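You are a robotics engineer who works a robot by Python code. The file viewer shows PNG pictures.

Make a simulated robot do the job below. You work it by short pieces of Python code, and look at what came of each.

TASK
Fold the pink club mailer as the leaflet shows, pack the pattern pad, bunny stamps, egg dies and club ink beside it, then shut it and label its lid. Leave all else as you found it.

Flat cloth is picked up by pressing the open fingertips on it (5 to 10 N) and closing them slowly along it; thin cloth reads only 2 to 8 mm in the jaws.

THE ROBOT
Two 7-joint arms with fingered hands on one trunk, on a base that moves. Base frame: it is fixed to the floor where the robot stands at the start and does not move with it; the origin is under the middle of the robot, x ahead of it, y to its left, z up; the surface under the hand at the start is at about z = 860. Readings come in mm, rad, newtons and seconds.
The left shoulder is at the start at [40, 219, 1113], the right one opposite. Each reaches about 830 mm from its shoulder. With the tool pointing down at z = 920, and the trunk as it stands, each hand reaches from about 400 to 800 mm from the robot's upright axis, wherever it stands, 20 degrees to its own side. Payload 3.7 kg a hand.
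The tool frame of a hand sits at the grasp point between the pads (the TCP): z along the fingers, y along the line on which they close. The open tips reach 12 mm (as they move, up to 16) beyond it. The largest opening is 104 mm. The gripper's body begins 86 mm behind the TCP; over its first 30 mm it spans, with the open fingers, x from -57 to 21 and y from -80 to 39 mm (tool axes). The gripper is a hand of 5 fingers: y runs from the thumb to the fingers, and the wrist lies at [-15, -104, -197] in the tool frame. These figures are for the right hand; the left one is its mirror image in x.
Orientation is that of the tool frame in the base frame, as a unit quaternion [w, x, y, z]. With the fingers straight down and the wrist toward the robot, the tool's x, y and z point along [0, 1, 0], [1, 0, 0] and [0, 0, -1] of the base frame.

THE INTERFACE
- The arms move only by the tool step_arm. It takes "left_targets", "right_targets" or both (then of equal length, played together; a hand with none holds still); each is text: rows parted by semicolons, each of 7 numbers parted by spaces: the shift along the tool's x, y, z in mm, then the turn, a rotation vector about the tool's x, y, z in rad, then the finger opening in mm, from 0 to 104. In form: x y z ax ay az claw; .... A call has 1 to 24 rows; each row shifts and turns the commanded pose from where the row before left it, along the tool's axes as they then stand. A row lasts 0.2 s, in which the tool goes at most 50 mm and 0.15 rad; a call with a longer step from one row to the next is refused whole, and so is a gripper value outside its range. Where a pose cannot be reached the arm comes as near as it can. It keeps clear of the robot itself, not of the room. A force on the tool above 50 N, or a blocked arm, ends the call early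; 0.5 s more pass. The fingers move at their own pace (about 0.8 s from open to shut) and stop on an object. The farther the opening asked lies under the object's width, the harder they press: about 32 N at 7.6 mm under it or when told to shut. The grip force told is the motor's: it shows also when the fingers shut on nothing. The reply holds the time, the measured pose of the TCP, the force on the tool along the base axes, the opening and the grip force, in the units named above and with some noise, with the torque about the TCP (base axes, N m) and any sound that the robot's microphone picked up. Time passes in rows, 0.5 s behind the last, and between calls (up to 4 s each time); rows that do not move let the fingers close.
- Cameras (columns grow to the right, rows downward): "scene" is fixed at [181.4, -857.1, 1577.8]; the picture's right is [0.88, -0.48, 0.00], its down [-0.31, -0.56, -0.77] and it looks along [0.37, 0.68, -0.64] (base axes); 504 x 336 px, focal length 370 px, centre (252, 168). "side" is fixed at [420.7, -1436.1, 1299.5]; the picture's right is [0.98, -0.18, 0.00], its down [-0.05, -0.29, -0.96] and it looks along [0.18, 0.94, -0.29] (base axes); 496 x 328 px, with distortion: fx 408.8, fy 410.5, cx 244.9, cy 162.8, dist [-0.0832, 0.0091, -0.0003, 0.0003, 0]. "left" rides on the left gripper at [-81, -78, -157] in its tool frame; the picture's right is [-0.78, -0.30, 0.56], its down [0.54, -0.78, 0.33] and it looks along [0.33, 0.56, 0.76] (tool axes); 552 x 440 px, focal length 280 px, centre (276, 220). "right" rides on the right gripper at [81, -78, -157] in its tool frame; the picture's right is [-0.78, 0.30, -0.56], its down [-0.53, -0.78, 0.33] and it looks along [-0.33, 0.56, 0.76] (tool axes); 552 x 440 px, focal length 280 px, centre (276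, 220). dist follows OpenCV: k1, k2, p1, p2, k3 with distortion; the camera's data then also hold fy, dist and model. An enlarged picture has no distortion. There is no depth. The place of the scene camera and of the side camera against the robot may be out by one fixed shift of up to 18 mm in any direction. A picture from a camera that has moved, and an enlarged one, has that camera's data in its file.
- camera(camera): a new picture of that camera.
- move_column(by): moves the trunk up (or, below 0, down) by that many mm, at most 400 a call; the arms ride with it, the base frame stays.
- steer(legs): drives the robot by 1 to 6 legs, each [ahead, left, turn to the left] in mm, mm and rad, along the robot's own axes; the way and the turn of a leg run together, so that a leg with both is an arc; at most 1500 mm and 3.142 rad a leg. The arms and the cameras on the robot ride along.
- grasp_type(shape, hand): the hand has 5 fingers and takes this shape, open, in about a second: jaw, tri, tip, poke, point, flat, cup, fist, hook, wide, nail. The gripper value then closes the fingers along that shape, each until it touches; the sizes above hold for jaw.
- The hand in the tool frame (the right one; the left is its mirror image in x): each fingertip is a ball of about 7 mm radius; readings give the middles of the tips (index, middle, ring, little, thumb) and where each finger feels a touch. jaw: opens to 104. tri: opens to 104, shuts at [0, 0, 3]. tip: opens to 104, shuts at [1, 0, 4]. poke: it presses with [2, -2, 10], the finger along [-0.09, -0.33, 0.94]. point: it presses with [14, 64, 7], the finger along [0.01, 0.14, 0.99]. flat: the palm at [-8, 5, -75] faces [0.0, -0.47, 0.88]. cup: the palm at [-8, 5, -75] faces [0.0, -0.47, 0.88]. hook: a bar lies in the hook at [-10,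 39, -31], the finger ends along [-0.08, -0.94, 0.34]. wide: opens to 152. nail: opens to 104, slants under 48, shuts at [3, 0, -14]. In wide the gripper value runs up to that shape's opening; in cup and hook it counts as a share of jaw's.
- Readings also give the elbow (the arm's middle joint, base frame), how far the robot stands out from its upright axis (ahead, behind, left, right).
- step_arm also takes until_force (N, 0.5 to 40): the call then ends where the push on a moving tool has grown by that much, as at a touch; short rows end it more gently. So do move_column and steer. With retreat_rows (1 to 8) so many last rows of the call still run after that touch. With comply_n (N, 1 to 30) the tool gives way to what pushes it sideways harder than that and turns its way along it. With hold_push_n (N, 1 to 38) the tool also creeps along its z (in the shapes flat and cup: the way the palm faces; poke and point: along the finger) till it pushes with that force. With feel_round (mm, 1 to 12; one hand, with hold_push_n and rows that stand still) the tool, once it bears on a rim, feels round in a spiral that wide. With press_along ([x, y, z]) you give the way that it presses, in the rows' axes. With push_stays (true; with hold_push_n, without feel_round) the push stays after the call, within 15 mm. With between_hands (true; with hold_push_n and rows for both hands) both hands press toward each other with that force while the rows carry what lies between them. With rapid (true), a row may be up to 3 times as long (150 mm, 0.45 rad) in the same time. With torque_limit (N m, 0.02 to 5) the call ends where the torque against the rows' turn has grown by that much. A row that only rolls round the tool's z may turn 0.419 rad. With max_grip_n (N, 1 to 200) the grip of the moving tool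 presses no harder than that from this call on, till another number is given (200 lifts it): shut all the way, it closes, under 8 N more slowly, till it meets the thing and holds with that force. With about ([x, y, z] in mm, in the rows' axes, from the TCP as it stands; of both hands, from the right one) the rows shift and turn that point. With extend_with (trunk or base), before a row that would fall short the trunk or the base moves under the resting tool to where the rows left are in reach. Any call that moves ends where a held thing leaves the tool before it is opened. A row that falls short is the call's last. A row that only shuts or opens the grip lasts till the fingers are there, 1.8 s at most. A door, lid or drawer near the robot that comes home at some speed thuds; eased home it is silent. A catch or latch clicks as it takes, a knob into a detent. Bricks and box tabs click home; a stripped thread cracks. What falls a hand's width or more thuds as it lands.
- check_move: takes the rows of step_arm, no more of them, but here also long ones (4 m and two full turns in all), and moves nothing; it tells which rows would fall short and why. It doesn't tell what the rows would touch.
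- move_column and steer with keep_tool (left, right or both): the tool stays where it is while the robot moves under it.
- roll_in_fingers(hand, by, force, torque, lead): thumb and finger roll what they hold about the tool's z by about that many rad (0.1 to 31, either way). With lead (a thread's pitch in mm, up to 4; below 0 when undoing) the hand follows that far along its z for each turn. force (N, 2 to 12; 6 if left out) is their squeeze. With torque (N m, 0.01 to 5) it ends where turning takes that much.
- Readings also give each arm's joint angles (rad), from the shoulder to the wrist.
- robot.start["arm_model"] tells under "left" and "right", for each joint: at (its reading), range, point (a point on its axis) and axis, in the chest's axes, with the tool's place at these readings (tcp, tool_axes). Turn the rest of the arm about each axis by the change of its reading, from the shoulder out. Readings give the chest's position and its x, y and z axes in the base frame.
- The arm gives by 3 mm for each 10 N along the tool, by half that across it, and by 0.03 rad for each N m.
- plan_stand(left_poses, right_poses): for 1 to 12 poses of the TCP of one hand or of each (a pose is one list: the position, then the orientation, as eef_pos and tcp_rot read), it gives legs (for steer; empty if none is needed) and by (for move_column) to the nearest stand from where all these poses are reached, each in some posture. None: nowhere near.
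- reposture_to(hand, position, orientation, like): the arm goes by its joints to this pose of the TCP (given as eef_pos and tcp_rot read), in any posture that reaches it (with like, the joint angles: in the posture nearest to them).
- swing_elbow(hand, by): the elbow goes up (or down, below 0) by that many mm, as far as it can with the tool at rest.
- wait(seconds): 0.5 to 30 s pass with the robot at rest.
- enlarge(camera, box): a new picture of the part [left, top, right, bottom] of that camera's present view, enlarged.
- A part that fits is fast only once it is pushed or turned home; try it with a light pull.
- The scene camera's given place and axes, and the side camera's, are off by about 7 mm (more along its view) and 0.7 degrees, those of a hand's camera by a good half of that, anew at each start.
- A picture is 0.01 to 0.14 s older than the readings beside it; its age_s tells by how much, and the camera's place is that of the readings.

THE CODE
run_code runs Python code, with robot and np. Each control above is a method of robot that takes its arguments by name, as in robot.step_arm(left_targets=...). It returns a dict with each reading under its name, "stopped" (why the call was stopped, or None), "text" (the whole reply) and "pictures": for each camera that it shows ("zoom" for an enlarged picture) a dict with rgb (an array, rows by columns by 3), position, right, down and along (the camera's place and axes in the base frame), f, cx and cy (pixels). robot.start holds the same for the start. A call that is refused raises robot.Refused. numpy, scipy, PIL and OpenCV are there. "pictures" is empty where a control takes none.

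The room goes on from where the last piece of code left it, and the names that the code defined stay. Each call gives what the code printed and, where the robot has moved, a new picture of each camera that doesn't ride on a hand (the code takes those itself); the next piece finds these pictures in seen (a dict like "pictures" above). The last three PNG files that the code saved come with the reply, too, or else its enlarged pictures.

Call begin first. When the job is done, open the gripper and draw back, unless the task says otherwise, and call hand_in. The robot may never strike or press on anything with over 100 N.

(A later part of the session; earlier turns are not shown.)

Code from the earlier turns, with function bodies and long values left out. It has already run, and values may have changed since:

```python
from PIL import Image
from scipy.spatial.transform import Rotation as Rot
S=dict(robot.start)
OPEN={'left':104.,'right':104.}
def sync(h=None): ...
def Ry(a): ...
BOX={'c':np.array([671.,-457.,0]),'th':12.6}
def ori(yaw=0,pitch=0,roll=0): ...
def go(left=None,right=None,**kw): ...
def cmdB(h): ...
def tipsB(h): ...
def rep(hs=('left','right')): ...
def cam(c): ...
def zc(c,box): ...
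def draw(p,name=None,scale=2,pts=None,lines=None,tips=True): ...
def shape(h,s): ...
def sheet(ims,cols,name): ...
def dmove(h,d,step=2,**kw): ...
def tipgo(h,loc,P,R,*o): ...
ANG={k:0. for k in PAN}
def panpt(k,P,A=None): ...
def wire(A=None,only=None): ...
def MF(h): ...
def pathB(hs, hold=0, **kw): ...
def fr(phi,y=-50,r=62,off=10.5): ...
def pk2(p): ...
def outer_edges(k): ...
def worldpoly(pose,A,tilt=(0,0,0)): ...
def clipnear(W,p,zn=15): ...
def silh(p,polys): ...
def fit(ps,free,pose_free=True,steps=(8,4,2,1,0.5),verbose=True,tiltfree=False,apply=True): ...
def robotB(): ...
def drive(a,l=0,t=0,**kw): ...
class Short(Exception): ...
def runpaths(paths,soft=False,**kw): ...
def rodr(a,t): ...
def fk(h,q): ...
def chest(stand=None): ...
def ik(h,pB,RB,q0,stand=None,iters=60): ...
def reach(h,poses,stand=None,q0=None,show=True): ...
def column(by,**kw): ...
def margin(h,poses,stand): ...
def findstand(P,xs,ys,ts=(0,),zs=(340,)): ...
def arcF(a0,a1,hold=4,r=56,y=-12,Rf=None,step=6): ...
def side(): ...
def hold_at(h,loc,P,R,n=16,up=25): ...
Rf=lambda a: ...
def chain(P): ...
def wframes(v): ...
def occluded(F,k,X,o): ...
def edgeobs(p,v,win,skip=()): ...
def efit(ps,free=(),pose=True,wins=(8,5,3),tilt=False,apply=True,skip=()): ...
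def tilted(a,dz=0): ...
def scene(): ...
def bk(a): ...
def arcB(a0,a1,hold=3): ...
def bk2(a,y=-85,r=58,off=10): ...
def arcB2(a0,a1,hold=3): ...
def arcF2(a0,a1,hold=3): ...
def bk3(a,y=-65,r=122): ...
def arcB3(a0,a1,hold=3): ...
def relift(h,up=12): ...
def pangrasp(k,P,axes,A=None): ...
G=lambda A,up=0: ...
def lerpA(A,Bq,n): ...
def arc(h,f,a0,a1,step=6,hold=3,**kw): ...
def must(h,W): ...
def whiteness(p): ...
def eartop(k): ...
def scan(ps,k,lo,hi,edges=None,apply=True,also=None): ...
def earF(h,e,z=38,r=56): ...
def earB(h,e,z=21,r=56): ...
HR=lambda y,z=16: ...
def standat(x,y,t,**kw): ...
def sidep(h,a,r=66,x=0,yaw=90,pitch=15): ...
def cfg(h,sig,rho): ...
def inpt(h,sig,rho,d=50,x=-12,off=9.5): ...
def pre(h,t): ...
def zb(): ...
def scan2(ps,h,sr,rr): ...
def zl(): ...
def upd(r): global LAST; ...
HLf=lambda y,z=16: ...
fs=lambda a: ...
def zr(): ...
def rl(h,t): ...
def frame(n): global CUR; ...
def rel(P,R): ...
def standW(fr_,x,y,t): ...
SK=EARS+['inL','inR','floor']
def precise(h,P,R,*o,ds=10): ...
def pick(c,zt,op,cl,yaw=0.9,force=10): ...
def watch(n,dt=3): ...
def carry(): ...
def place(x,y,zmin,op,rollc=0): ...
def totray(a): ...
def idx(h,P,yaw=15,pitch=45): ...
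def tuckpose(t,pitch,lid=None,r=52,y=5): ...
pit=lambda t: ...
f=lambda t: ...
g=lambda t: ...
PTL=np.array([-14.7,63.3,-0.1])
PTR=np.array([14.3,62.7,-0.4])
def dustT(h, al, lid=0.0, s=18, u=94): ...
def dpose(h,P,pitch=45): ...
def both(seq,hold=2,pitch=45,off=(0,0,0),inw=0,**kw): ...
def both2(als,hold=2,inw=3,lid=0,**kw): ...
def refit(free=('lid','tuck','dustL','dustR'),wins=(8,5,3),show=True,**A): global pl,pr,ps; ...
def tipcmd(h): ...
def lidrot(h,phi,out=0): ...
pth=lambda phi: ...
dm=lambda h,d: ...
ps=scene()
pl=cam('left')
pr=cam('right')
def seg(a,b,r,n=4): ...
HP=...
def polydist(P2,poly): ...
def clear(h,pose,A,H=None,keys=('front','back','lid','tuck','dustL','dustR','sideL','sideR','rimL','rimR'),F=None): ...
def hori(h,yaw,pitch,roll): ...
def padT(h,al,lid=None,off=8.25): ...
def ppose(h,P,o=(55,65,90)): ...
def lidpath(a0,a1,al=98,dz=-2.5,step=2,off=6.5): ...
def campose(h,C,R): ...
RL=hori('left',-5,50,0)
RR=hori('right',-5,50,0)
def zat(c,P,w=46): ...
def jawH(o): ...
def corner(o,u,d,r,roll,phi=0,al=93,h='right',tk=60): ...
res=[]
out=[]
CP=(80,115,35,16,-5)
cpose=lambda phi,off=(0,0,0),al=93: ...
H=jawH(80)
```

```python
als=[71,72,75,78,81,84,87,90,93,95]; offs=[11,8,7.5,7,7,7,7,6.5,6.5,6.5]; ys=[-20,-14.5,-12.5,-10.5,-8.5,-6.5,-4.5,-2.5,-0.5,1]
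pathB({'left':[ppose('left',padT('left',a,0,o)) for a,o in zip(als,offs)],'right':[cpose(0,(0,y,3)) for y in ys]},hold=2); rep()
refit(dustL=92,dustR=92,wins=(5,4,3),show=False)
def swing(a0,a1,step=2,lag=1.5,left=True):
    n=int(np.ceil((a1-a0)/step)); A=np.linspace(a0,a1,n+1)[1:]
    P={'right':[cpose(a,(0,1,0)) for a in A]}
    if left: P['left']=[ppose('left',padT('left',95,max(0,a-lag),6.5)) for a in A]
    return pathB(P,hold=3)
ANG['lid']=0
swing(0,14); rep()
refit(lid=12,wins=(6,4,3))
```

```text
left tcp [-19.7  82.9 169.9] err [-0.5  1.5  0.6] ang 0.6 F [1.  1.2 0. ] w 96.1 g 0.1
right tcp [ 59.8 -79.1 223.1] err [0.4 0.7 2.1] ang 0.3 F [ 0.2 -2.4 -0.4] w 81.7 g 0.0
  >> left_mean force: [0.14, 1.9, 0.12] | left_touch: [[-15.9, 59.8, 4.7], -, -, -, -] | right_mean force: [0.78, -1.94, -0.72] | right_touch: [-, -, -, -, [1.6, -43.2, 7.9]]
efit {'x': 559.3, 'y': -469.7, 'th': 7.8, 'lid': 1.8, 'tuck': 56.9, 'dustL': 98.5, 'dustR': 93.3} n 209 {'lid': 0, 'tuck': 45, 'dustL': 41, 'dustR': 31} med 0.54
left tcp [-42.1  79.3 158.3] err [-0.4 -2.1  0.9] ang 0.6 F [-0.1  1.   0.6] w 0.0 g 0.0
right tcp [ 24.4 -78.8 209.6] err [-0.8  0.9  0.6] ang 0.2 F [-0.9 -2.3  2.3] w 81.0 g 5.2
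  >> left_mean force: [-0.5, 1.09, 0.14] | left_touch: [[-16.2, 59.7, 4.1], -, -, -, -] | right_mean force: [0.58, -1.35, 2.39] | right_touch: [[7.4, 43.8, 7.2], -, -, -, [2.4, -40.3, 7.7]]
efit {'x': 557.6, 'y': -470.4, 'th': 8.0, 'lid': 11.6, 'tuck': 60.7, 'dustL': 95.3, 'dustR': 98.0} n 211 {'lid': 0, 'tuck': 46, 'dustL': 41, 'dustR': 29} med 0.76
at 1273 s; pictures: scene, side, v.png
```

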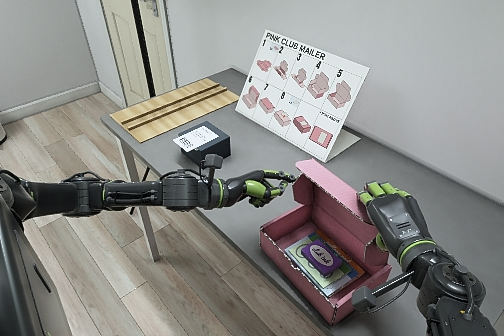

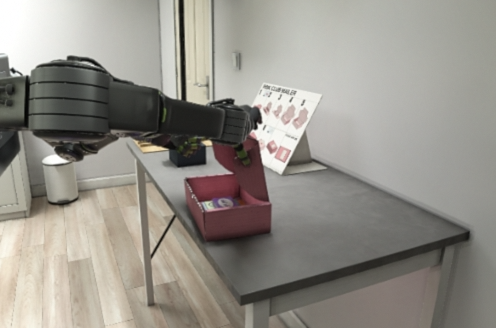

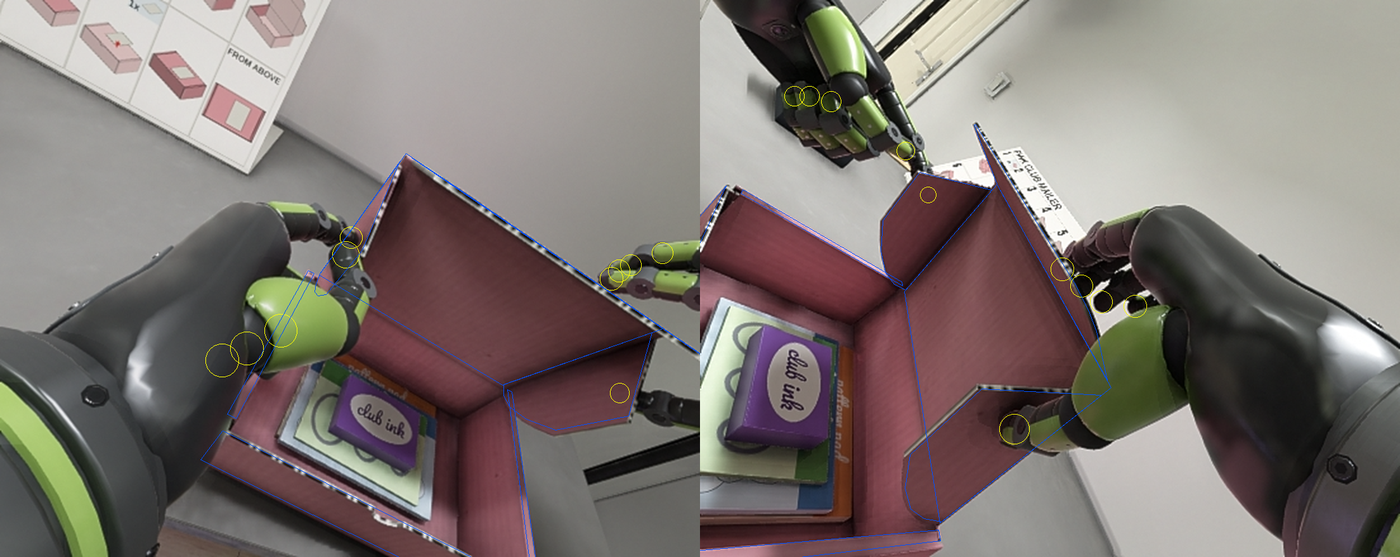

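```python
BOX['th']=7.5
def swing(a0,a1,step=2,lag=2,left=True,yo=-0.5):
    n=int(np.ceil((a1-a0)/step)); A=np.linspace(a0,a1,n+1)[1:]
    P={'right':[cpose(a,(0,yo,0)) for a in A]}
    if left: P['left']=[ppose('left',padT('left',94,max(0,a-lag),6.5)) for a in A]
    return pathB(P,hold=3)
swing(14,28); rep(); refit(lid=25,wins=(6,4,3),show=False)
swing(28,42); rep(); refit(lid=39,wins=(6,4,3))
```

```text
left tcp [-62.4  81.3 140.2] err [-0.1 -0.9  0.8] ang 0.6 F [-0.2  0.8  0.4] w 0.0 g 0.0
right tcp [ -6.  -80.2 192.7] err [-0.3  1.1  0.8] ang 0.1 F [ 0.3 -1.1  3.3] w 78.2 g 0.8
  >> left_mean force: [-0.67, 1.06, -0.12] | left_touch: [[-15.8, 60.4, 4.9], -, -, -, -] | right_mean force: [1.17, -1.16, 3.03] | right_touch: [[9.2, 44.4, 5.9], -, -, -, [1.5, -42.1, 6.1]]
efit {'x': 557.7, 'y': -469.6, 'th': 8.3, 'lid': 26.5, 'tuck': 60.7, 'dustL': 92.7, 'dustR': 95.9} n 204 {'lid': 0, 'tuck': 54, 'dustL': 27, 'dustR': 9} med 0.85
left tcp [-78.6  81.7 116.3] err [ 0.1 -0.5  0. ] ang 0.6 F [-0.9  0.6  0.6] w 95.9 g 0.1
right tcp [-34.5 -81.6 169.1] err [-2.9 -0.3  1.2] ang 0.2 F [-0.3 -0.2  2. ] w 78.4 g 0.8
  >> left_mean force: [-0.44, 1.66, 0.12] | left_touch: [[-16.4, 59.2, 3.7], -, -, -, -] | right_mean force: [0.2, -0.94, 2.45] | right_touch: [[8.0, 43.5, 6.8], -, -, -, [2.6, -43.9, 6.5]]
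efit {'x': 557.0, 'y': -470.6, 'th': 7.5, 'lid': 41.2, 'tuck': 59.6, 'dustL': 87.9, 'dustR': 94.7} n 188 {'lid': 0, 'tuck': 48, 'dustL': 16, 'dustR': 15} med 0.69
at 1278 s; pictures: scene, side, v.png
```

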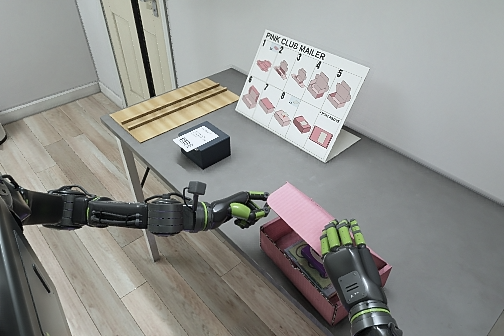

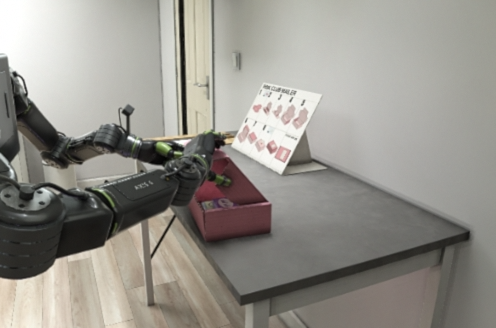

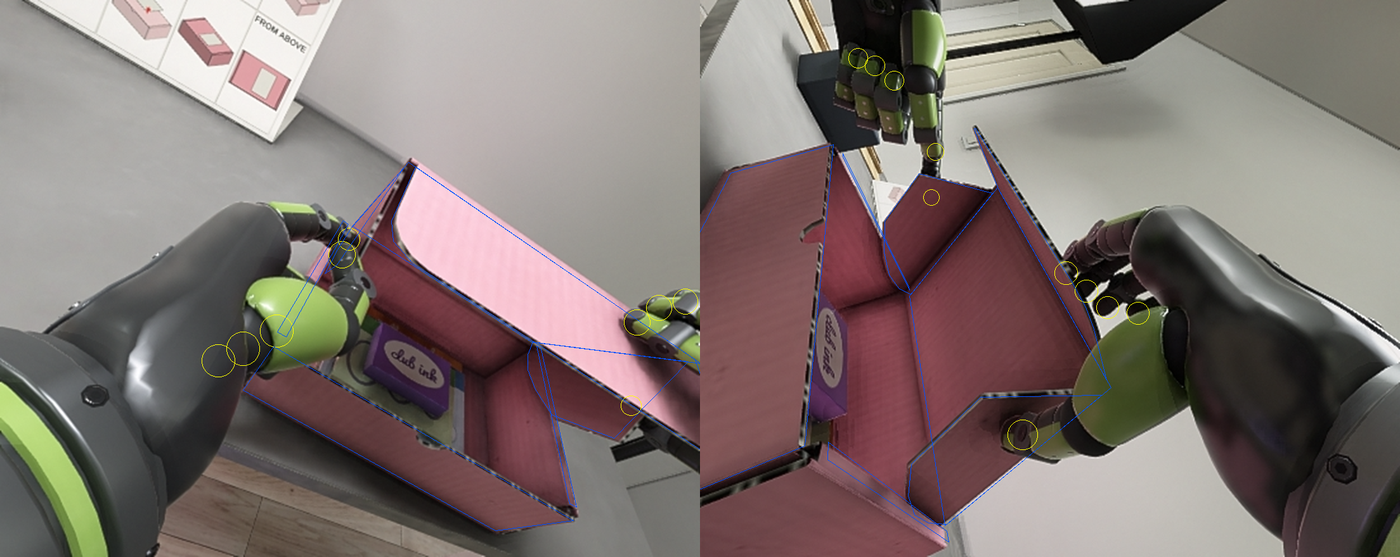

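```python
sync('left'); pL,RLx=cmdB('left')
pathB({'left':[(pL+[0,y,0],RLx) for y in (3,6,10,20,35,50)],'right':[cpose(42,(0,y,0)) for y in (-2,-4,-6,-6,-6,-6)]},hold=1); rep('right')
go(left=(pL+[-10,110,50],RLx),ds=20)
swing(42,57,left=False,yo=-6); rep('right')
ANG.update(dustL=88,dustR=88)
refit(free=('lid','tuck'),lid=55,wins=(6,4,3))
def lidtop(phi,rho,y,off=8.25): return panpt('lid',[152+rho,y,1.5-off],dict(ANG,lid=phi))
for yaw in (30,50,70):
  for pit_ in (10,20,30):
    po=[tipgo('left',PTL,lidtop(a,125,35),ori(-yaw,pit_,0)) for a in (55,84)]
    print(yaw,pit_,[min(clear('left',p,dict(ANG,lid=a),H=HP[1:]).items(),key=lambda t:t[1][0]) for p,a in zip(po,(55,84))],round(margin('left',po,None),2))
print(tipsB('right'))
```

```text
right tcp [-33.7 -85.6 168.2] err [-2.2  1.2  0.3] ang 0.3 F [0.3 0.6 1.4] w 78.1 g 0.6
  >> right_touch: [[7.4, 45.4, 7.7], -, -, -, -]
right tcp [-54.2 -85.8 137.8] err [-2.3  1.   1.8] ang 0.6 F [-1.2 -0.6  2.4] w 78.0 g 0.8
  >> left_mean force: [-0.15, 0.16, 0.15] | right_mean force: [-0.88, -0.26, 2.43] | right_touch: [[8.0, 45.8, 7.5], -, -, -, -]
efit {'x': 556.7, 'y': -470.6, 'th': 7.7, 'lid': 55.6, 'tuck': 59.5} n 180 {'lid': 0, 'tuck': 47} med 0.47
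30 10 [('tuck', (4.5, 6)), ('lid', (17.1, 6))] 0.72
30 20 [('tuck', (-0.4, 6)), ('lid', (11.7, 6))] 0.65
30 30 [('tuck', (-7.6, 18)), ('lid', (6.6, 6))] 0.64
50 10 [('lid', (2.7, 6)), ('lid', (16.3, 6))] 0.69
50 20 [('lid', (-3.7, 6)), ('lid', (9.5, 7))] 0.71
50 30 [('tuck', (-9.7, 6)), ('lid', (-1.1, 18))] 0.72
70 10 [('lid', (0.6, 9)), ('lid', (14.3, 9))] 0.56
70 20 [('lid', (-10.0, 9)), ('lid', (3.6, 9))] 0.57
70 30 [('lid', (-7.9, 7)), ('lid', (-7.3, 9))] 0.57
[[ -66.7  -44.9  160. ]
 [ -58.2  -54.6  172.2]
 [ -53.5  -66.7  182.6]
 [ -56.3  -77.8  197.8]
 [ -37.7 -120.6  110. ]]
at 1283 s; pictures: scene, side, v.png
```

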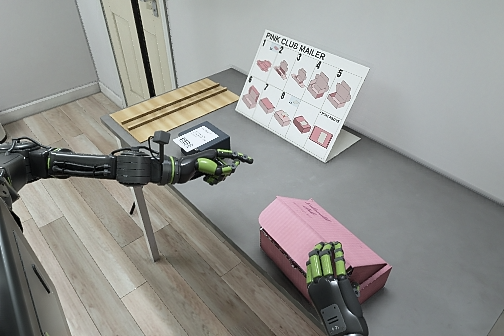

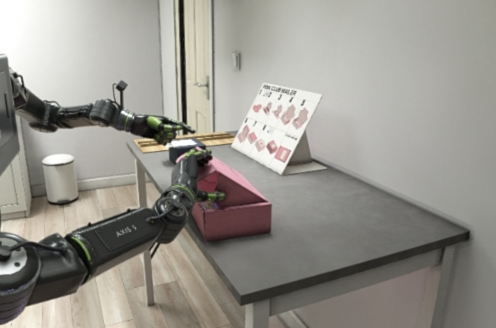

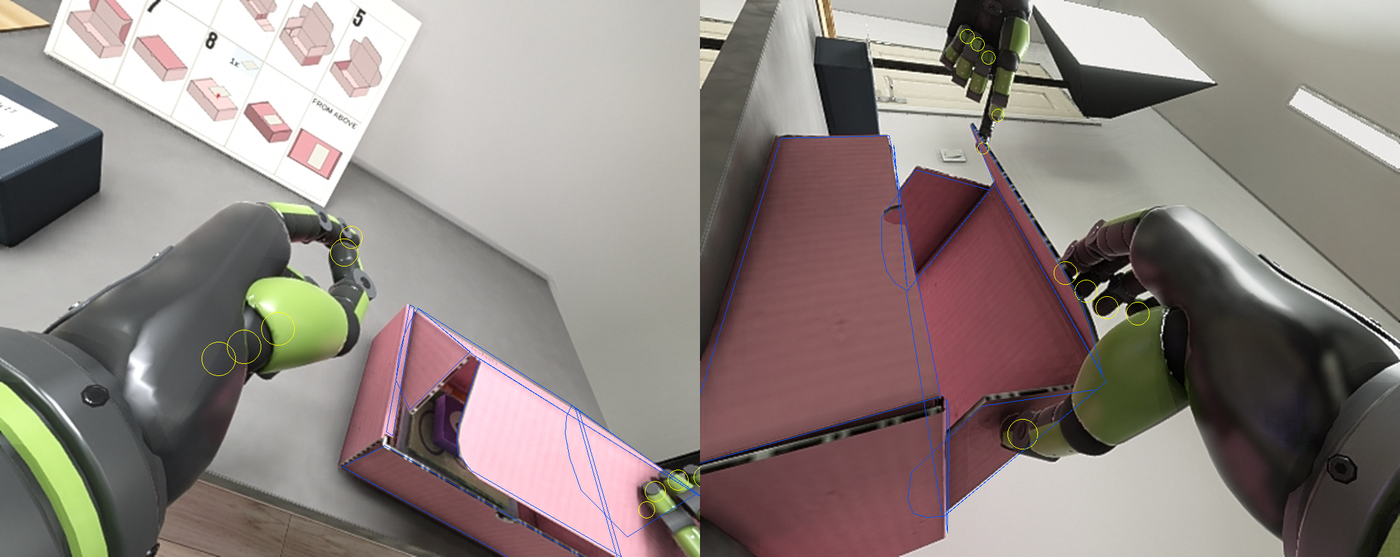

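```python
def guide(phi,tk,o=40,r=42,y=15,h='left',pen=0):
    # thumb tip on the tuck's face, finger tips on the lid top
    A=dict(ANG,lid=phi,tuck=tk); T=panpt('tuck',[303+r,y,1.5-8.25+pen],A); L=o+15.3
    rhos=np.linspace(90,151,245); Fp=panpt('lid',np.c_[152+rhos,np.full_like(rhos,y),np.full_like(rhos,1.5-8.25+pen)],A)
    i=np.argmin(np.abs(np.linalg.norm(Fp-T,axis=1)-L)); e=(Fp[i]-T); pitch=np.degrees(np.arctan2(e[2],e[0]))+1.5
    R=ori(0,pitch,0); return (T-R@np.array([0,-(o/2+8),2.3]),R),rhos[i],pitch
for q in ((55.6,59.5),(56,75),(56,90),(56,102),(62,102),(70,100)):
    g,rho,pt=guide(*q,o=46); print(q,g[0].round(1),rho,round(pt),min(clear('left',g,dict(ANG,lid=q[0],tuck=q[1]),H=jawH(46)[5:]).items(),key=lambda t:t[1][0]),panpt('tuck',[370,0,1.5],dict(ANG,lid=q[0],tuck=q[1])).round(1))
GP=[guide(*q,o=46)[0] for q in ((55.6,59.5),(56,90),(70,100))]
x0,y0,t0=robotB(); print(robotB())
for dx in (0,30,60): print(dx,margin('left',GP,(x0+dx,y0,t0,335)))
out=[]
for yaw in (40,55,70,85):
  for pit_ in (0,12,25):
    for rl in (0,-12,-24,12):
      for z in (58,66):
        po=tipgo('right',PTR,[88.3,10,z],ori(yaw,pit_,rl)); c=min(clear('right',po,dict(ANG,lid=55),H=HP).items(),key=lambda t:t[1][0])
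        if c[1][0]>1: out.append((c,yaw,pit_,rl,z,[round(float(margin('right',[po],(x0+dx,y0,t0,335))),2) for dx in (0,30,60)]))
out.sort(key=lambda t:-t[-1][1])
for o_ in out[:14]: print(o_)
```

```text
(55.6, 59.5) [-56.4  15.  156.5] 133.25 8 ('lid', (10.9, 0)) [-105.9    0.   131.9]
(56, 75) [-53.9  15.  149.2] 130.0 17 ('lid', (9.0, 0)) [-96.4   0.  115.5]
(56, 90) [-48.4  15.  143.1] 124.25 22 ('lid', (7.8, 0)) [-83.4   0.  103.8]
(56, 102) [-41.8  15.  138.1] 116.5 24 ('lid', (7.5, 0)) [-71.    0.   97.2]
(62, 102) [-47.8  15.  125.1] 116.5 30 ('lid', (7.5, 0)) [-72.6   0.   81.4]
(70, 100) [-55.   15.  107.5] 118.0 38 ('lid', (7.5, 0)) [-74.4   0.   60.6]
[-584.6    5.8    0. ]
0 0.35787427889946155
30 0.2836820312072932
60 0.20781367787445348
(('lid', (1.5, 10)), 70, 0, 12, 66, [-0.14, -0.04, 0.25])
(('back', (2.2, 0)), 85, 0, 0, 66, [-0.17, -0.05, 0.21])
(('back', (2.6, 0)), 85, 0, 12, 58, [-0.3, -0.2, -0.1])
(('back', (4.8, 0)), 85, 0, 12, 66, [-0.3, -0.2, -0.1])
at 1283 s; pictures: none, as the robot has not moved
```

```python
go(left=([-110,230,230],ori(-20,30,0)),ds=25); shape('left','jaw')
g0=guide(55.6,59.5,o=46)[0]
go(left=(g0[0]+[0,60,60],g0[1],46),ds=25); go(left=(g0[0]+[0,0,25],g0[1]),ds=15,hold=2); rep('left'); sync('left')
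go(left=(g0[0]+[0,0,4],g0[1]),ds=4,hold=2); rep()
g1=guide(57,63,o=46)[0]; go(left=g1,ds=2,hold=3); rep(); print(tipsB('left').round(1))
refit(free=('lid','tuck'),wins=(5,4,3))
```

```text
STOPPED: stopped in row 7 (right hand): the held thing left the tool; the commanded pose is now the measured one []
Traceback (most recent call last):
  File "code157", line 3, in <module>
    go(left=(g0[0]+[0,60,60],g0[1],46),ds=25); go(left=(g0[0]+[0,0,25],g0[1]),ds=15,hold=2); rep('left'); sync('left')
    ~~^^^^^^^^^^^^^^^^^^^^^^^^^^^^^^^^^^^^^^^
  File "code8", line 6, in go
    def go(left=None,right=None,**kw): return gow(toW(left),toW(right),**kw)
                                              ~~~^^^^^^^^^^^^^^^^^^^^^^^^^^^
  File "code5", line 55, in gow
    return runpaths(paths,**kw)
  File "code34", line 6, in runpaths
    if r.get('bad') and not soft and not ('as much as was asked' in str(r['stopped'])): raise Short(str(r['stopped']))
                                                                                        ^^^^^^^^^^^^^^^^^^^^^^^^^^^^^^
Short: stopped in row 7 (right hand): the held thing left the tool; the commanded pose is now the measured one
at 1289 s; pictures: scene, side
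```

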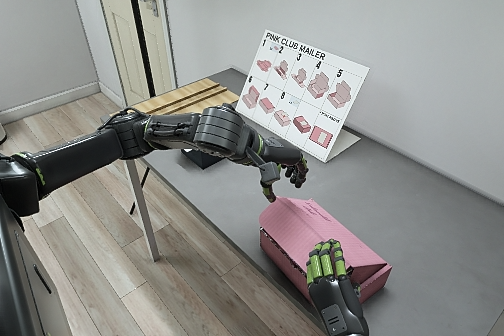

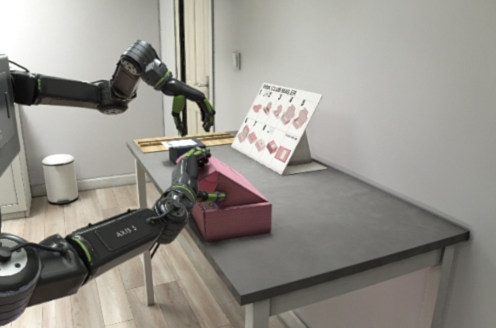

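```python
upd(robot.wait(seconds=0.5)); rep(); sync(); print(OPEN, tipsB('right').round(1))
refit(free=('lid','tuck'),wins=(6,4,3))
```

```text
left tcp [-57.6  73.3 217.9] err [-0.4 -0.1  0.1] ang 0.2 F [-0.7 -0.3 -0.3] w 45.7 g 0.0
right tcp [-54.  -86.  136.3] err [-0.5  0.2  0.5] ang 0.0 F [-1.   0.6  2.5] w 80.9 g 0.1
  >> left_mean force: [0.41, -0.22, 0.01] | right_mean force: [-0.87, -0.11, 2.17] | right_touch: [[8.2, 44.0, 6.8], -, -, -, -]
{'left': 46, 'right': 80} [[ -66.9  -44.6  158.2]
 [ -58.9  -53.2  171.2]
 [ -54.9  -61.1  185.7]
 [ -60.5  -75.   199.4]
 [ -37.3 -120.7  107.5]]
efit {'x': 558.6, 'y': -469.2, 'th': 7.6, 'lid': 56.6, 'tuck': 57.4} n 136 {'lid': 0, 'tuck': 65} med 0.58
at 1290 s; pictures: scene, side, v.png
```

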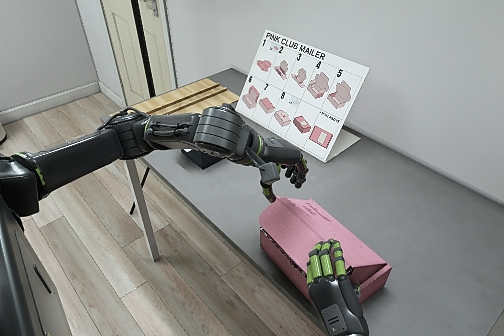

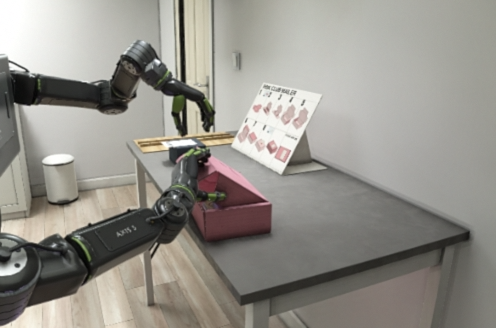

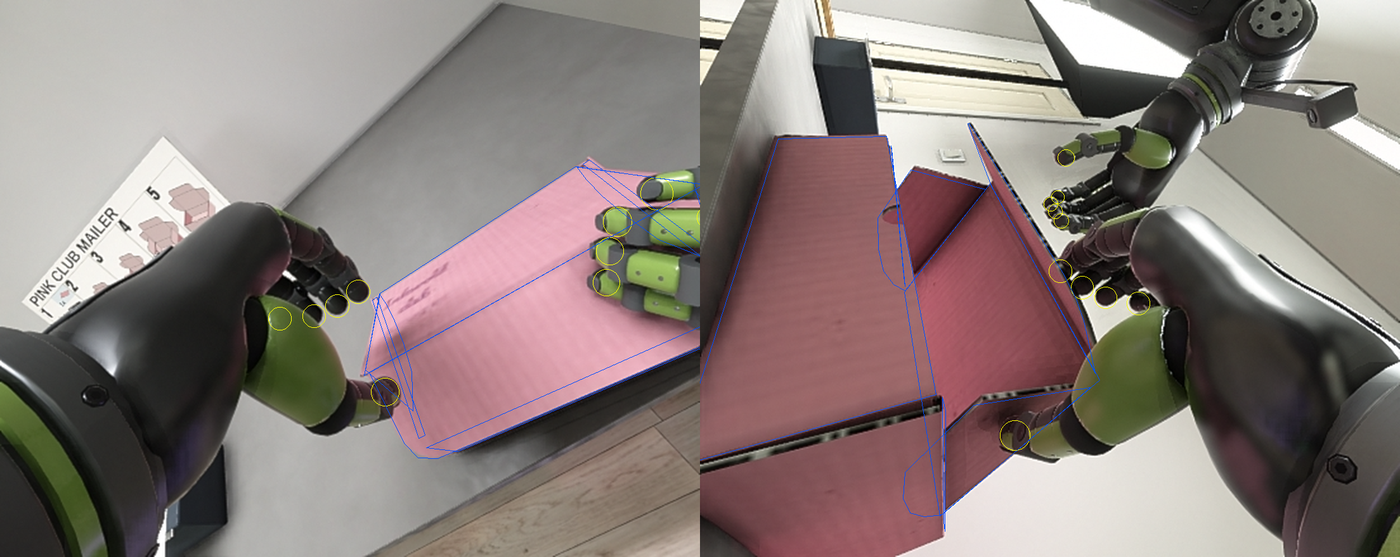

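```python
BOX['c']=np.array([557.4,-470.2,0]); BOX['th']=7.6; ANG.update(lid=56,tuck=59)
g0=guide(56,59,o=46)[0]
go(left=(g0[0]+[0,0,25],g0[1]),ds=15,hold=2); sync('left')
go(left=(g0[0]+[0,0,4],g0[1]),ds=4,hold=2); rep()
g1=guide(57,63,o=46)[0]; go(left=g1,ds=2,hold=3); rep(); print(tipsB('left').round(1))
refit(free=('lid','tuck'),wins=(5,4,3))
```

```text
left tcp [-55.9  14.2 160.6] err [ 1.1 -0.8  0.9] ang 0.2 F [ 0.3 -0.8  0. ] w 45.7 g 0.1
right tcp [-54.6 -86.3 136. ] err [ 0.   0.  -0.3] ang 0.0 F [-1.4  1.   2.3] w 79.6 g 0.0
  >> left_mean force: [-0.05, 0.0, -0.32] | right_mean force: [-1.5, 0.71, 1.79] | right_touch: [[8.8, 43.1, 6.7], -, -, -, -]
left tcp [-57.8  13.6 152.5] err [ 0.  -1.4  0.7] ang 0.3 F [0.4 0.2 1.5] w 46.2 g 0.2
right tcp [-54.  -86.7 135.5] err [ 0.6 -0.4 -0.8] ang 0.2 F [-0.1  0.5 -0.1] w 80.6 g 0.1
  >> left_mean force: [-0.09, 0.35, 1.4] | left_touch: [-, -, -, -, [-0.1, -29.8, 9.9]] | right_mean force: [-0.33, -0.11, 0.41]
[[-27.7   8.3 153.9]
 [-28.5  24.5 154.4]
 [-27.3  41.  157.1]
 [-27.4  56.1 171.6]
 [-87.3  13.2 143.3]]
efit {'x': 557.7, 'y': -469.9, 'th': 7.8, 'lid': 57.3, 'tuck': 63.0} n 120 {'lid': 0, 'tuck': 30} med 0.62
at 1295 s; pictures: scene, side, v.png
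```

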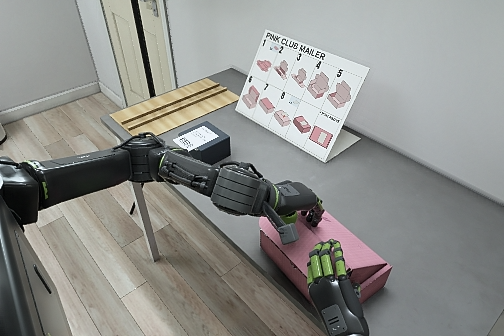

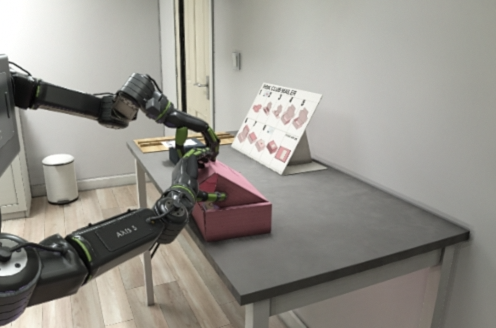

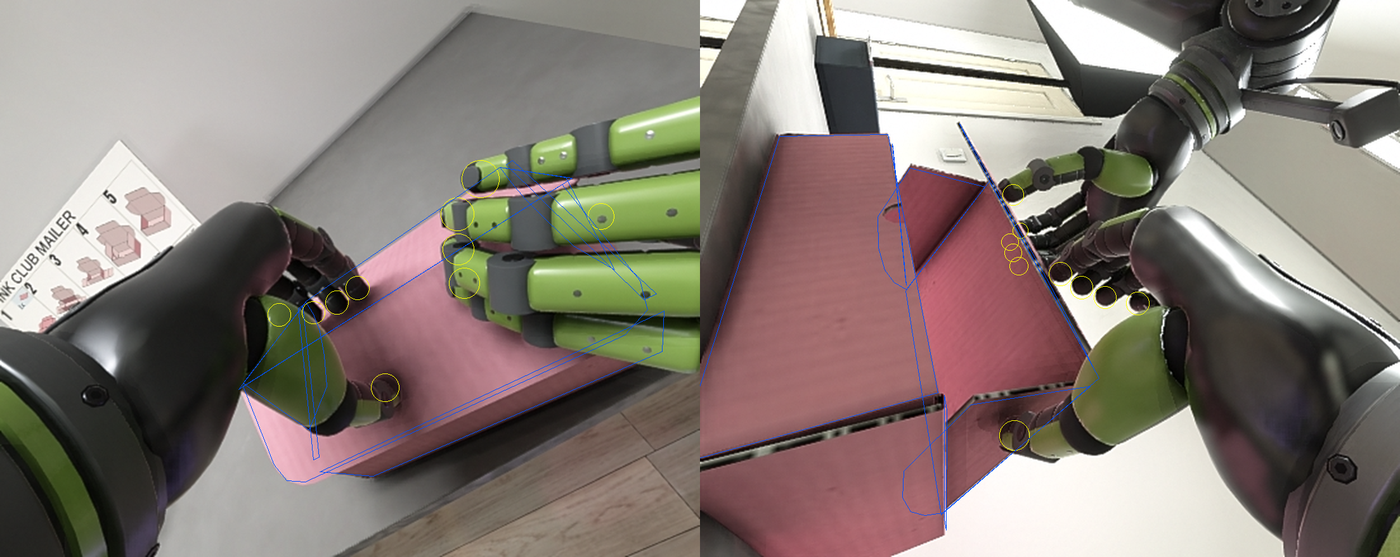

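```python
sync('right'); go(right=dm('right',[-8,-15,12]),ds=4); go(right=dm('right',[0,-90,45]),ds=15)
go(right=([10,-250,220],ori(45,15,0),0),ds=25); rep()
x0,y0,t0=robotB()
out=[]
for yaw in (40,50,60,70,85):
  for pit_ in (0,8,16):
    for rl in (0,8,16):
      for z in (52,60):
        R=ori(yaw,pit_,rl); Hh=jawH(0); W=Hh[:,:3]@R.T; low=W[:,2]+z<76; x=80.7+(Hh[low,3]-W[low,0]).max(); po=(np.array([x+1,12,z]),R)
        c=clear('right',po,ANG,H=Hh,keys=('lid',))['lid']
        if c[0]>2: out.append((c,int(np.argmax(np.where(low,Hh[:,3]-W[:,0],-99))),yaw,pit_,rl,z,round(x,1),[round(float(margin('right',[po],(x0+dx,y0,t0,335))),2) for dx in (0,30,60)]))
out.sort(key=lambda t:-t[-1][1])
for o_ in out[:12]: print(o_)
print(S['right_fingertips'])
```

```text
left tcp [-58.1  13.3 152.5] err [ 0.  -1.6  0.7] ang 0.3 F [-0.7 -0.5  0.3] w 45.6 g 0.0
right tcp [  10.4 -249.2  221.4] err [0.4 0.8 1.4] ang 0.2 F [ 0.7 -0.3 -0.6] w 9.6 g 0.0
  >> left_touch: [-, -, -, -, [-0.2, -27.7, 8.9]]
((2.6, 5), 5, 85, 16, 0, 52, np.float64(96.1), [-0.18, -0.08, 0.17])
((2.6, 6), 5, 85, 0, 0, 52, np.float64(95.8), [-0.2, -0.1, 0.11])
((3.3, 5), 5, 85, 8, 0, 52, np.float64(95.9), [-0.19, -0.1, 0.15])
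((2.1, 25), 25, 70, 8, 16, 52, np.float64(92.7), [-0.23, -0.14, -0.02])
((2.1, 25), 0, 70, 0, 16, 60, np.float64(91.5), [-0.26, -0.16, -0.05])
((2.2, 5), 5, 85, 16, 8, 52, np.float64(94.3), [-0.27, -0.17, -0.07])
((2.9, 5), 5, 85, 8, 8, 52, np.float64(94.1), [-0.27, -0.18, -0.07])
((3.8, 5), 5, 85, 0, 8, 52, np.float64(93.9), [-0.28, -0.19, -0.09])
((2.9, 5), 0, 85, 16, 16, 60, np.float64(93.8), [-0.35, -0.25, -0.16])
((4.1, 5), 0, 85, 8, 16, 52, np.float64(93.8), [-0.36, -0.26, -0.17])
((2.8, 5), 0, 85, 8, 16, 60, np.float64(93.8), [-0.35, -0.26, -0.16])
((3.4, 5), 0, 85, 16, 16, 52, np.float64(93.8), [-0.35, -0.26, -0.16])
[[6.4, 12.5, 5.0], [-10.6, 8.8, 4.4], [-28.2, 8.4, 0.7], [-42.8, 10.5, -12.2], [0.6, -16.5, 3.0]]
at 1302 s; pictures: scene, side
```

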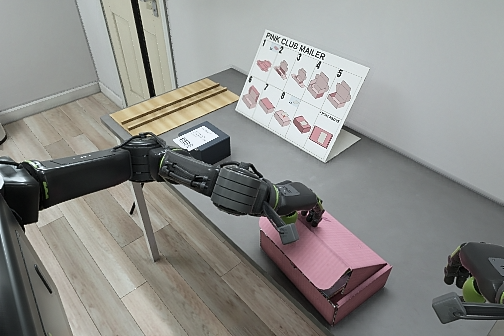

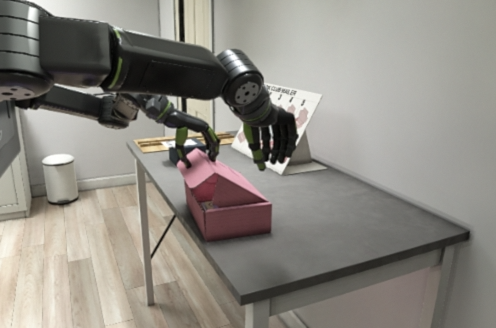

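```python
shape('right','point')
BS=tipgo('right',PTR,[88.3,12,64],ori(80,0,6)); print(clear('right',BS,ANG,keys=('lid','back','tuck')))
GP=[guide(*q,o=46)[0] for q in ((57,63),(57,90),(70,100))]+[(np.array([-70,15,95.]),ori(0,20,0))]
best=findstand({'right':[BS],'left':GP},[x0+d for d in (20,40,60,80)],[y0-30,y0],ts=(0,8,16),zs=(335,))
```

```text
{'lid': (2.2, 0), 'back': (2.2, 0), 'tuck': (69.2, 40), 'table': (72.0, 0)}
[(np.float64(0.39), np.float64(-525.6859621971529), np.float64(-24.069783585043403), 16, 335), (np.float64(0.37), np.float64(-525.6859621971529), np.float64(5.930216414956597), 16, 335), (np.float64(0.35), np.float64(-545.6859621971529), np.float64(5.930216414956597), 16, 335), (np.float64(0.35), np.float64(-545.6859621971529), np.float64(-24.069783585043403), 16, 335), (np.float64(0.34), np.float64(-505.6859621971529), np.float64(-24.069783585043403), 16, 335), (np.float64(0.32), np.float64(-505.6859621971529), np.float64(5.930216414956597), 16, 335)]
at 1304 s; pictures: scene, side
```

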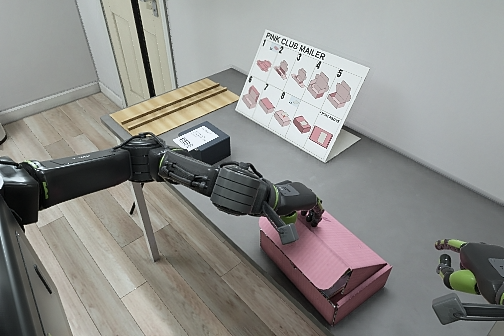

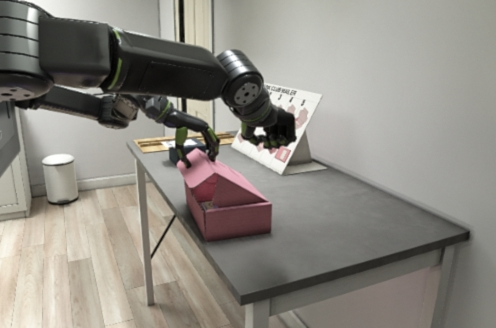

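```python
standat(-535,0,14,keep_tool='both'); rep()
refit(free=('lid','tuck'),wins=(6,4,3),show=False)
BS=lambda x,z=64: tipgo('right',PTR,[x,12,z],ori(80,0,6))
must('right',[BS(105,150),BS(100),BS(88)])
go(right=(BS(105,170)[0]+[0,-100,0],BS(105)[1]),ds=25); go(right=BS(102,120),ds=20); go(right=BS(98,64),ds=8,hold=2); rep('right'); sync('right'); print(tipsB('right')[[0,4]])
go(right=BS(90),ds=2,hold=2); rep(); print(tipsB('right')[[0,4]])
refit(free=('lid','tuck'),wins=(6,4,3))
```

```text
robot [-536.5   -3.4   13.9]
left tcp [-58.2  13.4 152.6] err [0. 0. 0.] ang 0.0 F [-0.2 -0.2  1.1] w 45.7 g 0.0
right tcp [   9.6 -250.5  220.9] err [0. 0. 0.] ang 0.0 F [-0.4  0.4 -0.1] w 95.8 g 0.0
  >> left_touch: [-, -, -, -, [0.0, -29.4, 10.4]]
efit {'x': 557.3, 'y': -470.3, 'th': 7.2, 'lid': 57.3, 'tuck': 63.5} n 107 {'lid': 0, 'tuck': 45} med 0.56
right tcp [101.4 -50.6  61.7] err [ 0.3  1.6 -0.4] ang 0.2 F [0.  0.9 0. ] w 95.8 g 0.0
  >> left_mean force: [-1.06, -0.37, 0.38] | left_touch: [-, -, -, -, [-0.6, -30.0, 10.2]] | right_mean force: [0.23, -0.33, -0.34]
[[ 97.7  12.   62.8]
 [ 92.9 -18.   90.4]]
left tcp [-57.7  14.  152.9] err [0.2 0.9 0.3] ang 0.2 F [-1.5  0.1  0.8] w 45.7 g 0.1
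right tcp [ 92.8 -53.3  62.5] err [-0.3 -1.1  0.4] ang 0.3 F [-0.4  0.3  0.3] w 95.8 g 0.1
  >> left_mean force: [-0.53, -0.06, 0.59] | left_touch: [-, -, -, -, [-1.8, -31.1, 10.7]] | right_mean force: [-0.11, 0.0, 0.26]
[[ 89.2   9.4  64. ]
 [ 84.6 -20.8  91.4]]
efit {'x': 558.9, 'y': -470.2, 'th': 7.8, 'lid': 58.3, 'tuck': 58.0} n 108 {'lid': 0, 'tuck': 34} med 0.52
at 1315 s; pictures: scene, side, v.png
```

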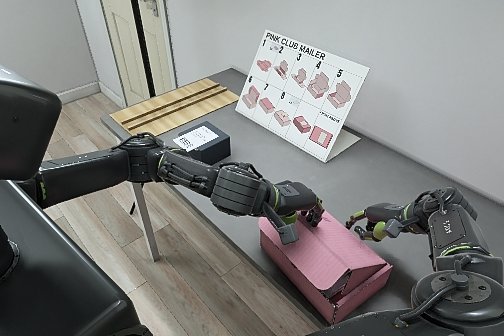

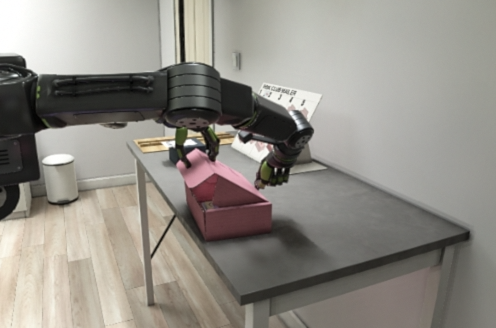

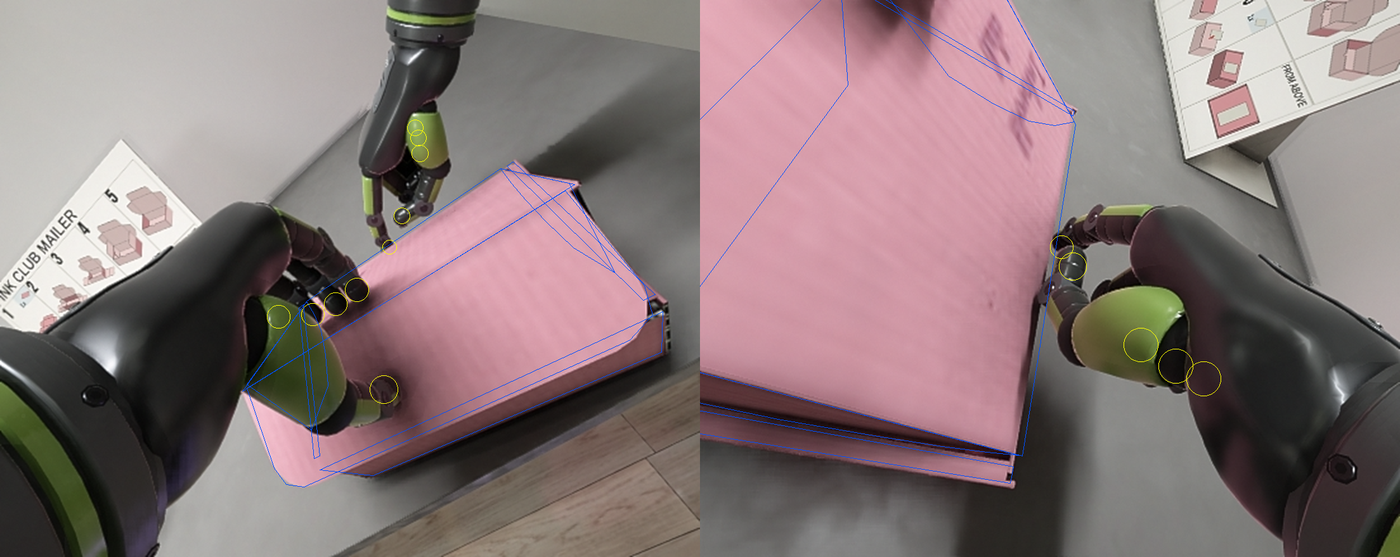

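```python
BOX['c']=np.array([557.4,-470.2,0]); BOX['th']=7.5; ANG.update(lid=57.3,tuck=63)
print(tipsB('right')[0])
for i in range(5):
    dmove('right',[-1,0,0],step=1,hold=2); t_=LAST.get('right_touch'); print(tipsB('right')[0].round(1),t_,MF('right').round(1))
    if t_ and any(t_): break
sync('left')
def gpath(qs,hold=3,**kw): return pathB({'left':[guide(*q,o=46)[0] for q in qs]},hold=hold,**kw)
gpath([(57.3,t) for t in np.arange(66,88,3)]); rep(); print(tipsB('left')[[0,4]].round(1))
refit(free=('lid','tuck'),wins=(6,4,3),tuck=84)
```

```text
[89.2  8.8 64. ]
[87.5  9.3 64.2] None [0.5 0.  0.5]
[86.5  8.9 63.2] None [-0.1  0.1  0.4]
[85.6  8.4 63.1] None [-0.2 -0.1 -0.2]
[84.5  8.8 64.2] None [-0.1  0.3 -0.2]
[84.   7.7 64.1] [[19.6, 61.0, 1.4], None, None, None, None] [ 0.6 -0.1  0.1]
left tcp [-53.2  14.5 141.3] err [-1.9 -0.5 -0.1] ang 0.6 F [-3.5 -1.1  2. ] w 45.9 g 0.1
right tcp [ 87.2 -55.   62.7] err [-0.5 -2.2  0.6] ang 0.4 F [1.8 0.5 0.4] w 95.8 g 0.0
  >> left_mean force: [-3.21, -0.82, 1.82] | left_touch: [-, -, -, -, [1.8, -29.1, 8.1]] | right_mean force: [1.62, -0.07, 0.01] | right_touch: [[18.8, 62.3, 0.5], -, -, -, -]
[[-23.9   9.  148.5]
 [-80.2  14.1 127. ]]
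efit {'x': 561.0, 'y': -469.0, 'th': 7.7, 'lid': 60.3, 'tuck': 75.3} n 127 {'lid': 0, 'tuck': 54} med 0.52
at 1321 s; pictures: scene, side, v.png
```

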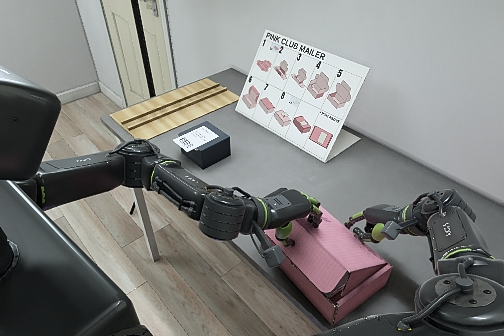

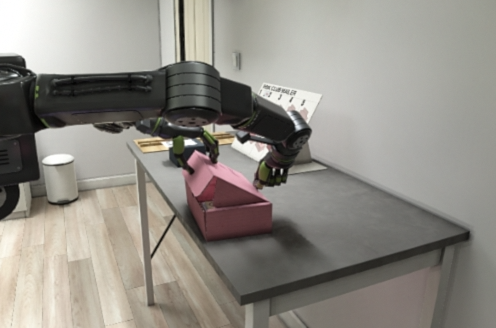

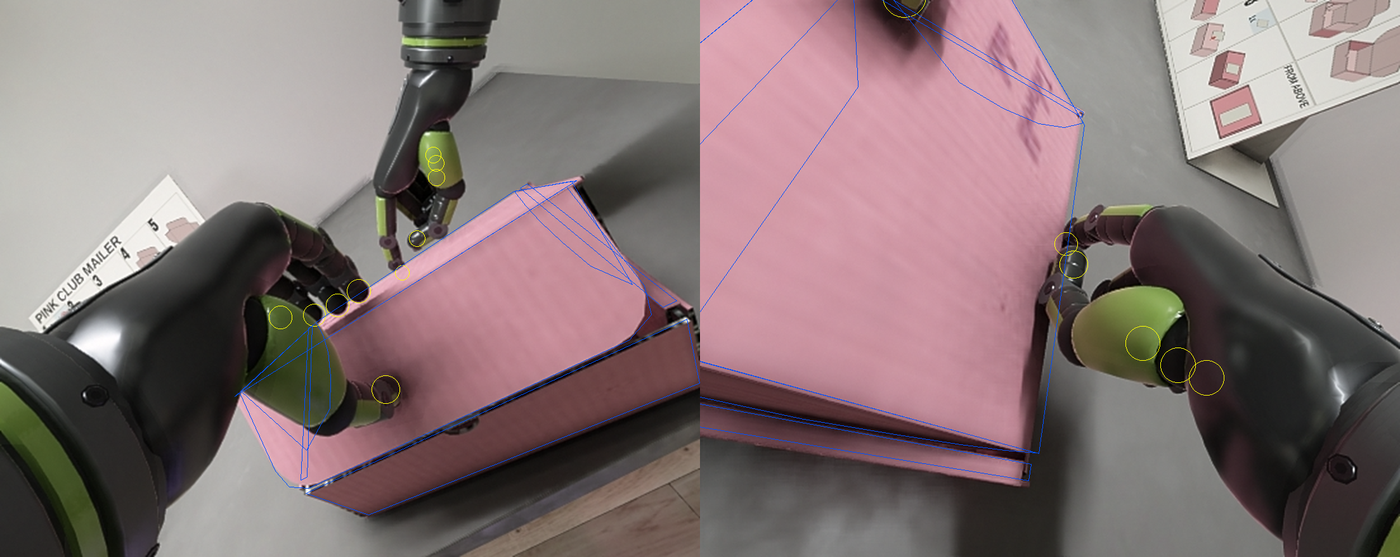

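```python
BOX['c']=np.array([557.4,-470.2,0]); BOX['th']=7.5
v=efit([ps,pl,pr],['lid','tuck','front','back'],skip=SK,wins=(5,4,3),apply=False)
v=efit([ps],['lid','tuck','front'],skip=SK,wins=(5,4,3),apply=False)
def look(extra=None):
    a=zc('scene',[290,225,410,305+20]); b=robot.enlarge(camera='side',box=[170,140,290,220+25])['pictures']['zoom']
    ims=[draw(a,lines=wire(only=['lid','tuck','front','sideR'])),Image.fromarray(np.array(b['rgb']).astype('uint8')).resize((1008,672),Image.LANCZOS)]
    sheet(ims,2,'v.png')
ANG.update(lid=59,tuck=80); look()
```

```text
efit {'x': 561.2, 'y': -469.2, 'th': 7.8, 'lid': 54.6, 'tuck': 83.9, 'front': 85.8, 'back': 94.6} n 121 {'lid': 0, 'tuck': 45, 'front': 39, 'back': 0} med 0.34
efit {'x': 563.8, 'y': -467.9, 'th': 7.4, 'lid': 60.9, 'tuck': 75.4, 'front': 84.5} n 72 {'lid': 0, 'tuck': 23, 'front': 16} med 0.35
at 1321 s; pictures: v.png
```

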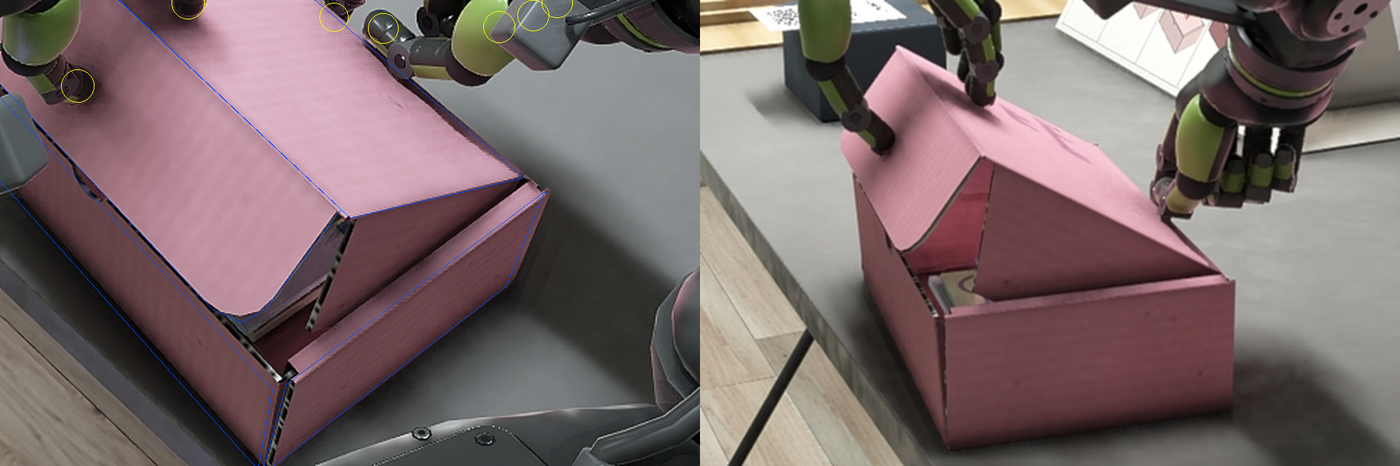

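```python
BOX['c']=np.array([561.2,-469.2,0]); BOX['th']=7.8; ANG.update(back=94.6,lid=54.6,tuck=83.9,front=85.8)
print('thumb now',tipsB('left')[4],panpt('tuck',[303+42,15,1.5-8.25]),'cmd',cmdB('left')[0],guide(54.6,84,o=46)[0][0], 'front top',panpt('front',[-151,0,1.5]))
for q in ((54.6,84),(54.6,104),(60,104),(66,102)): print(q,panpt('tuck',[370,0,1.5],dict(ANG,lid=q[0],tuck=q[1])).round(1))
gpath([(54.6,t) for t in np.arange(87,106,2.5)]); rep(); print(tipsB('left')[[0,4]].round(1))
refit(free=('lid','tuck','back'),wins=(6,4,3),tuck=102,show=False); look(); print(panpt('tuck',[370,0,1.5]).round(1))
```

```text
thumb now [-84.  14. 127.] [-88.4  15.  123. ] cmd [-55.1  14.8 141.4] [-60.9  15.  137.6] front top [-84.3   0.   73.3]
(54.6, 84) [-96.7   0.   97.9]
(54.6, 104) [-75.9   0.   87.4]
(60, 104) [-76.5   0.   73.4]
(66, 102) [-77.9   0.   58. ]
left tcp [-50.8  14.3 129.3] err [-1.1 -0.7 -0.4] ang 0.5 F [-4.6  1.2  2. ] w 46.1 g 0.1
right tcp [ 83.5 -55.9  63.1] err [ 0.  -2.2  1. ] ang 0.4 F [ 2.4  0.4 -0.8] w 0.3 g 0.0
  >> left_mean force: [-4.44, -0.34, 2.75] | left_touch: [-, -, -, -, [0.4, -26.9, 7.1]] | right_mean force: [2.52, 0.56, -0.6] | right_touch: [[18.8, 62.2, 1.3], -, -, -, -]
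[[-22.2   8.8 138.6]
 [-78.9  14.4 112.4]]
efit {'x': 561.4, 'y': -469.3, 'th': 7.7, 'lid': 58.2, 'tuck': 101.1, 'back': 94.6} n 144 {'lid': 0, 'tuck': 46, 'back': 0} med 0.35
[-79.7   0.   78.8]
at 1324 s; pictures: scene, side, v.png
```

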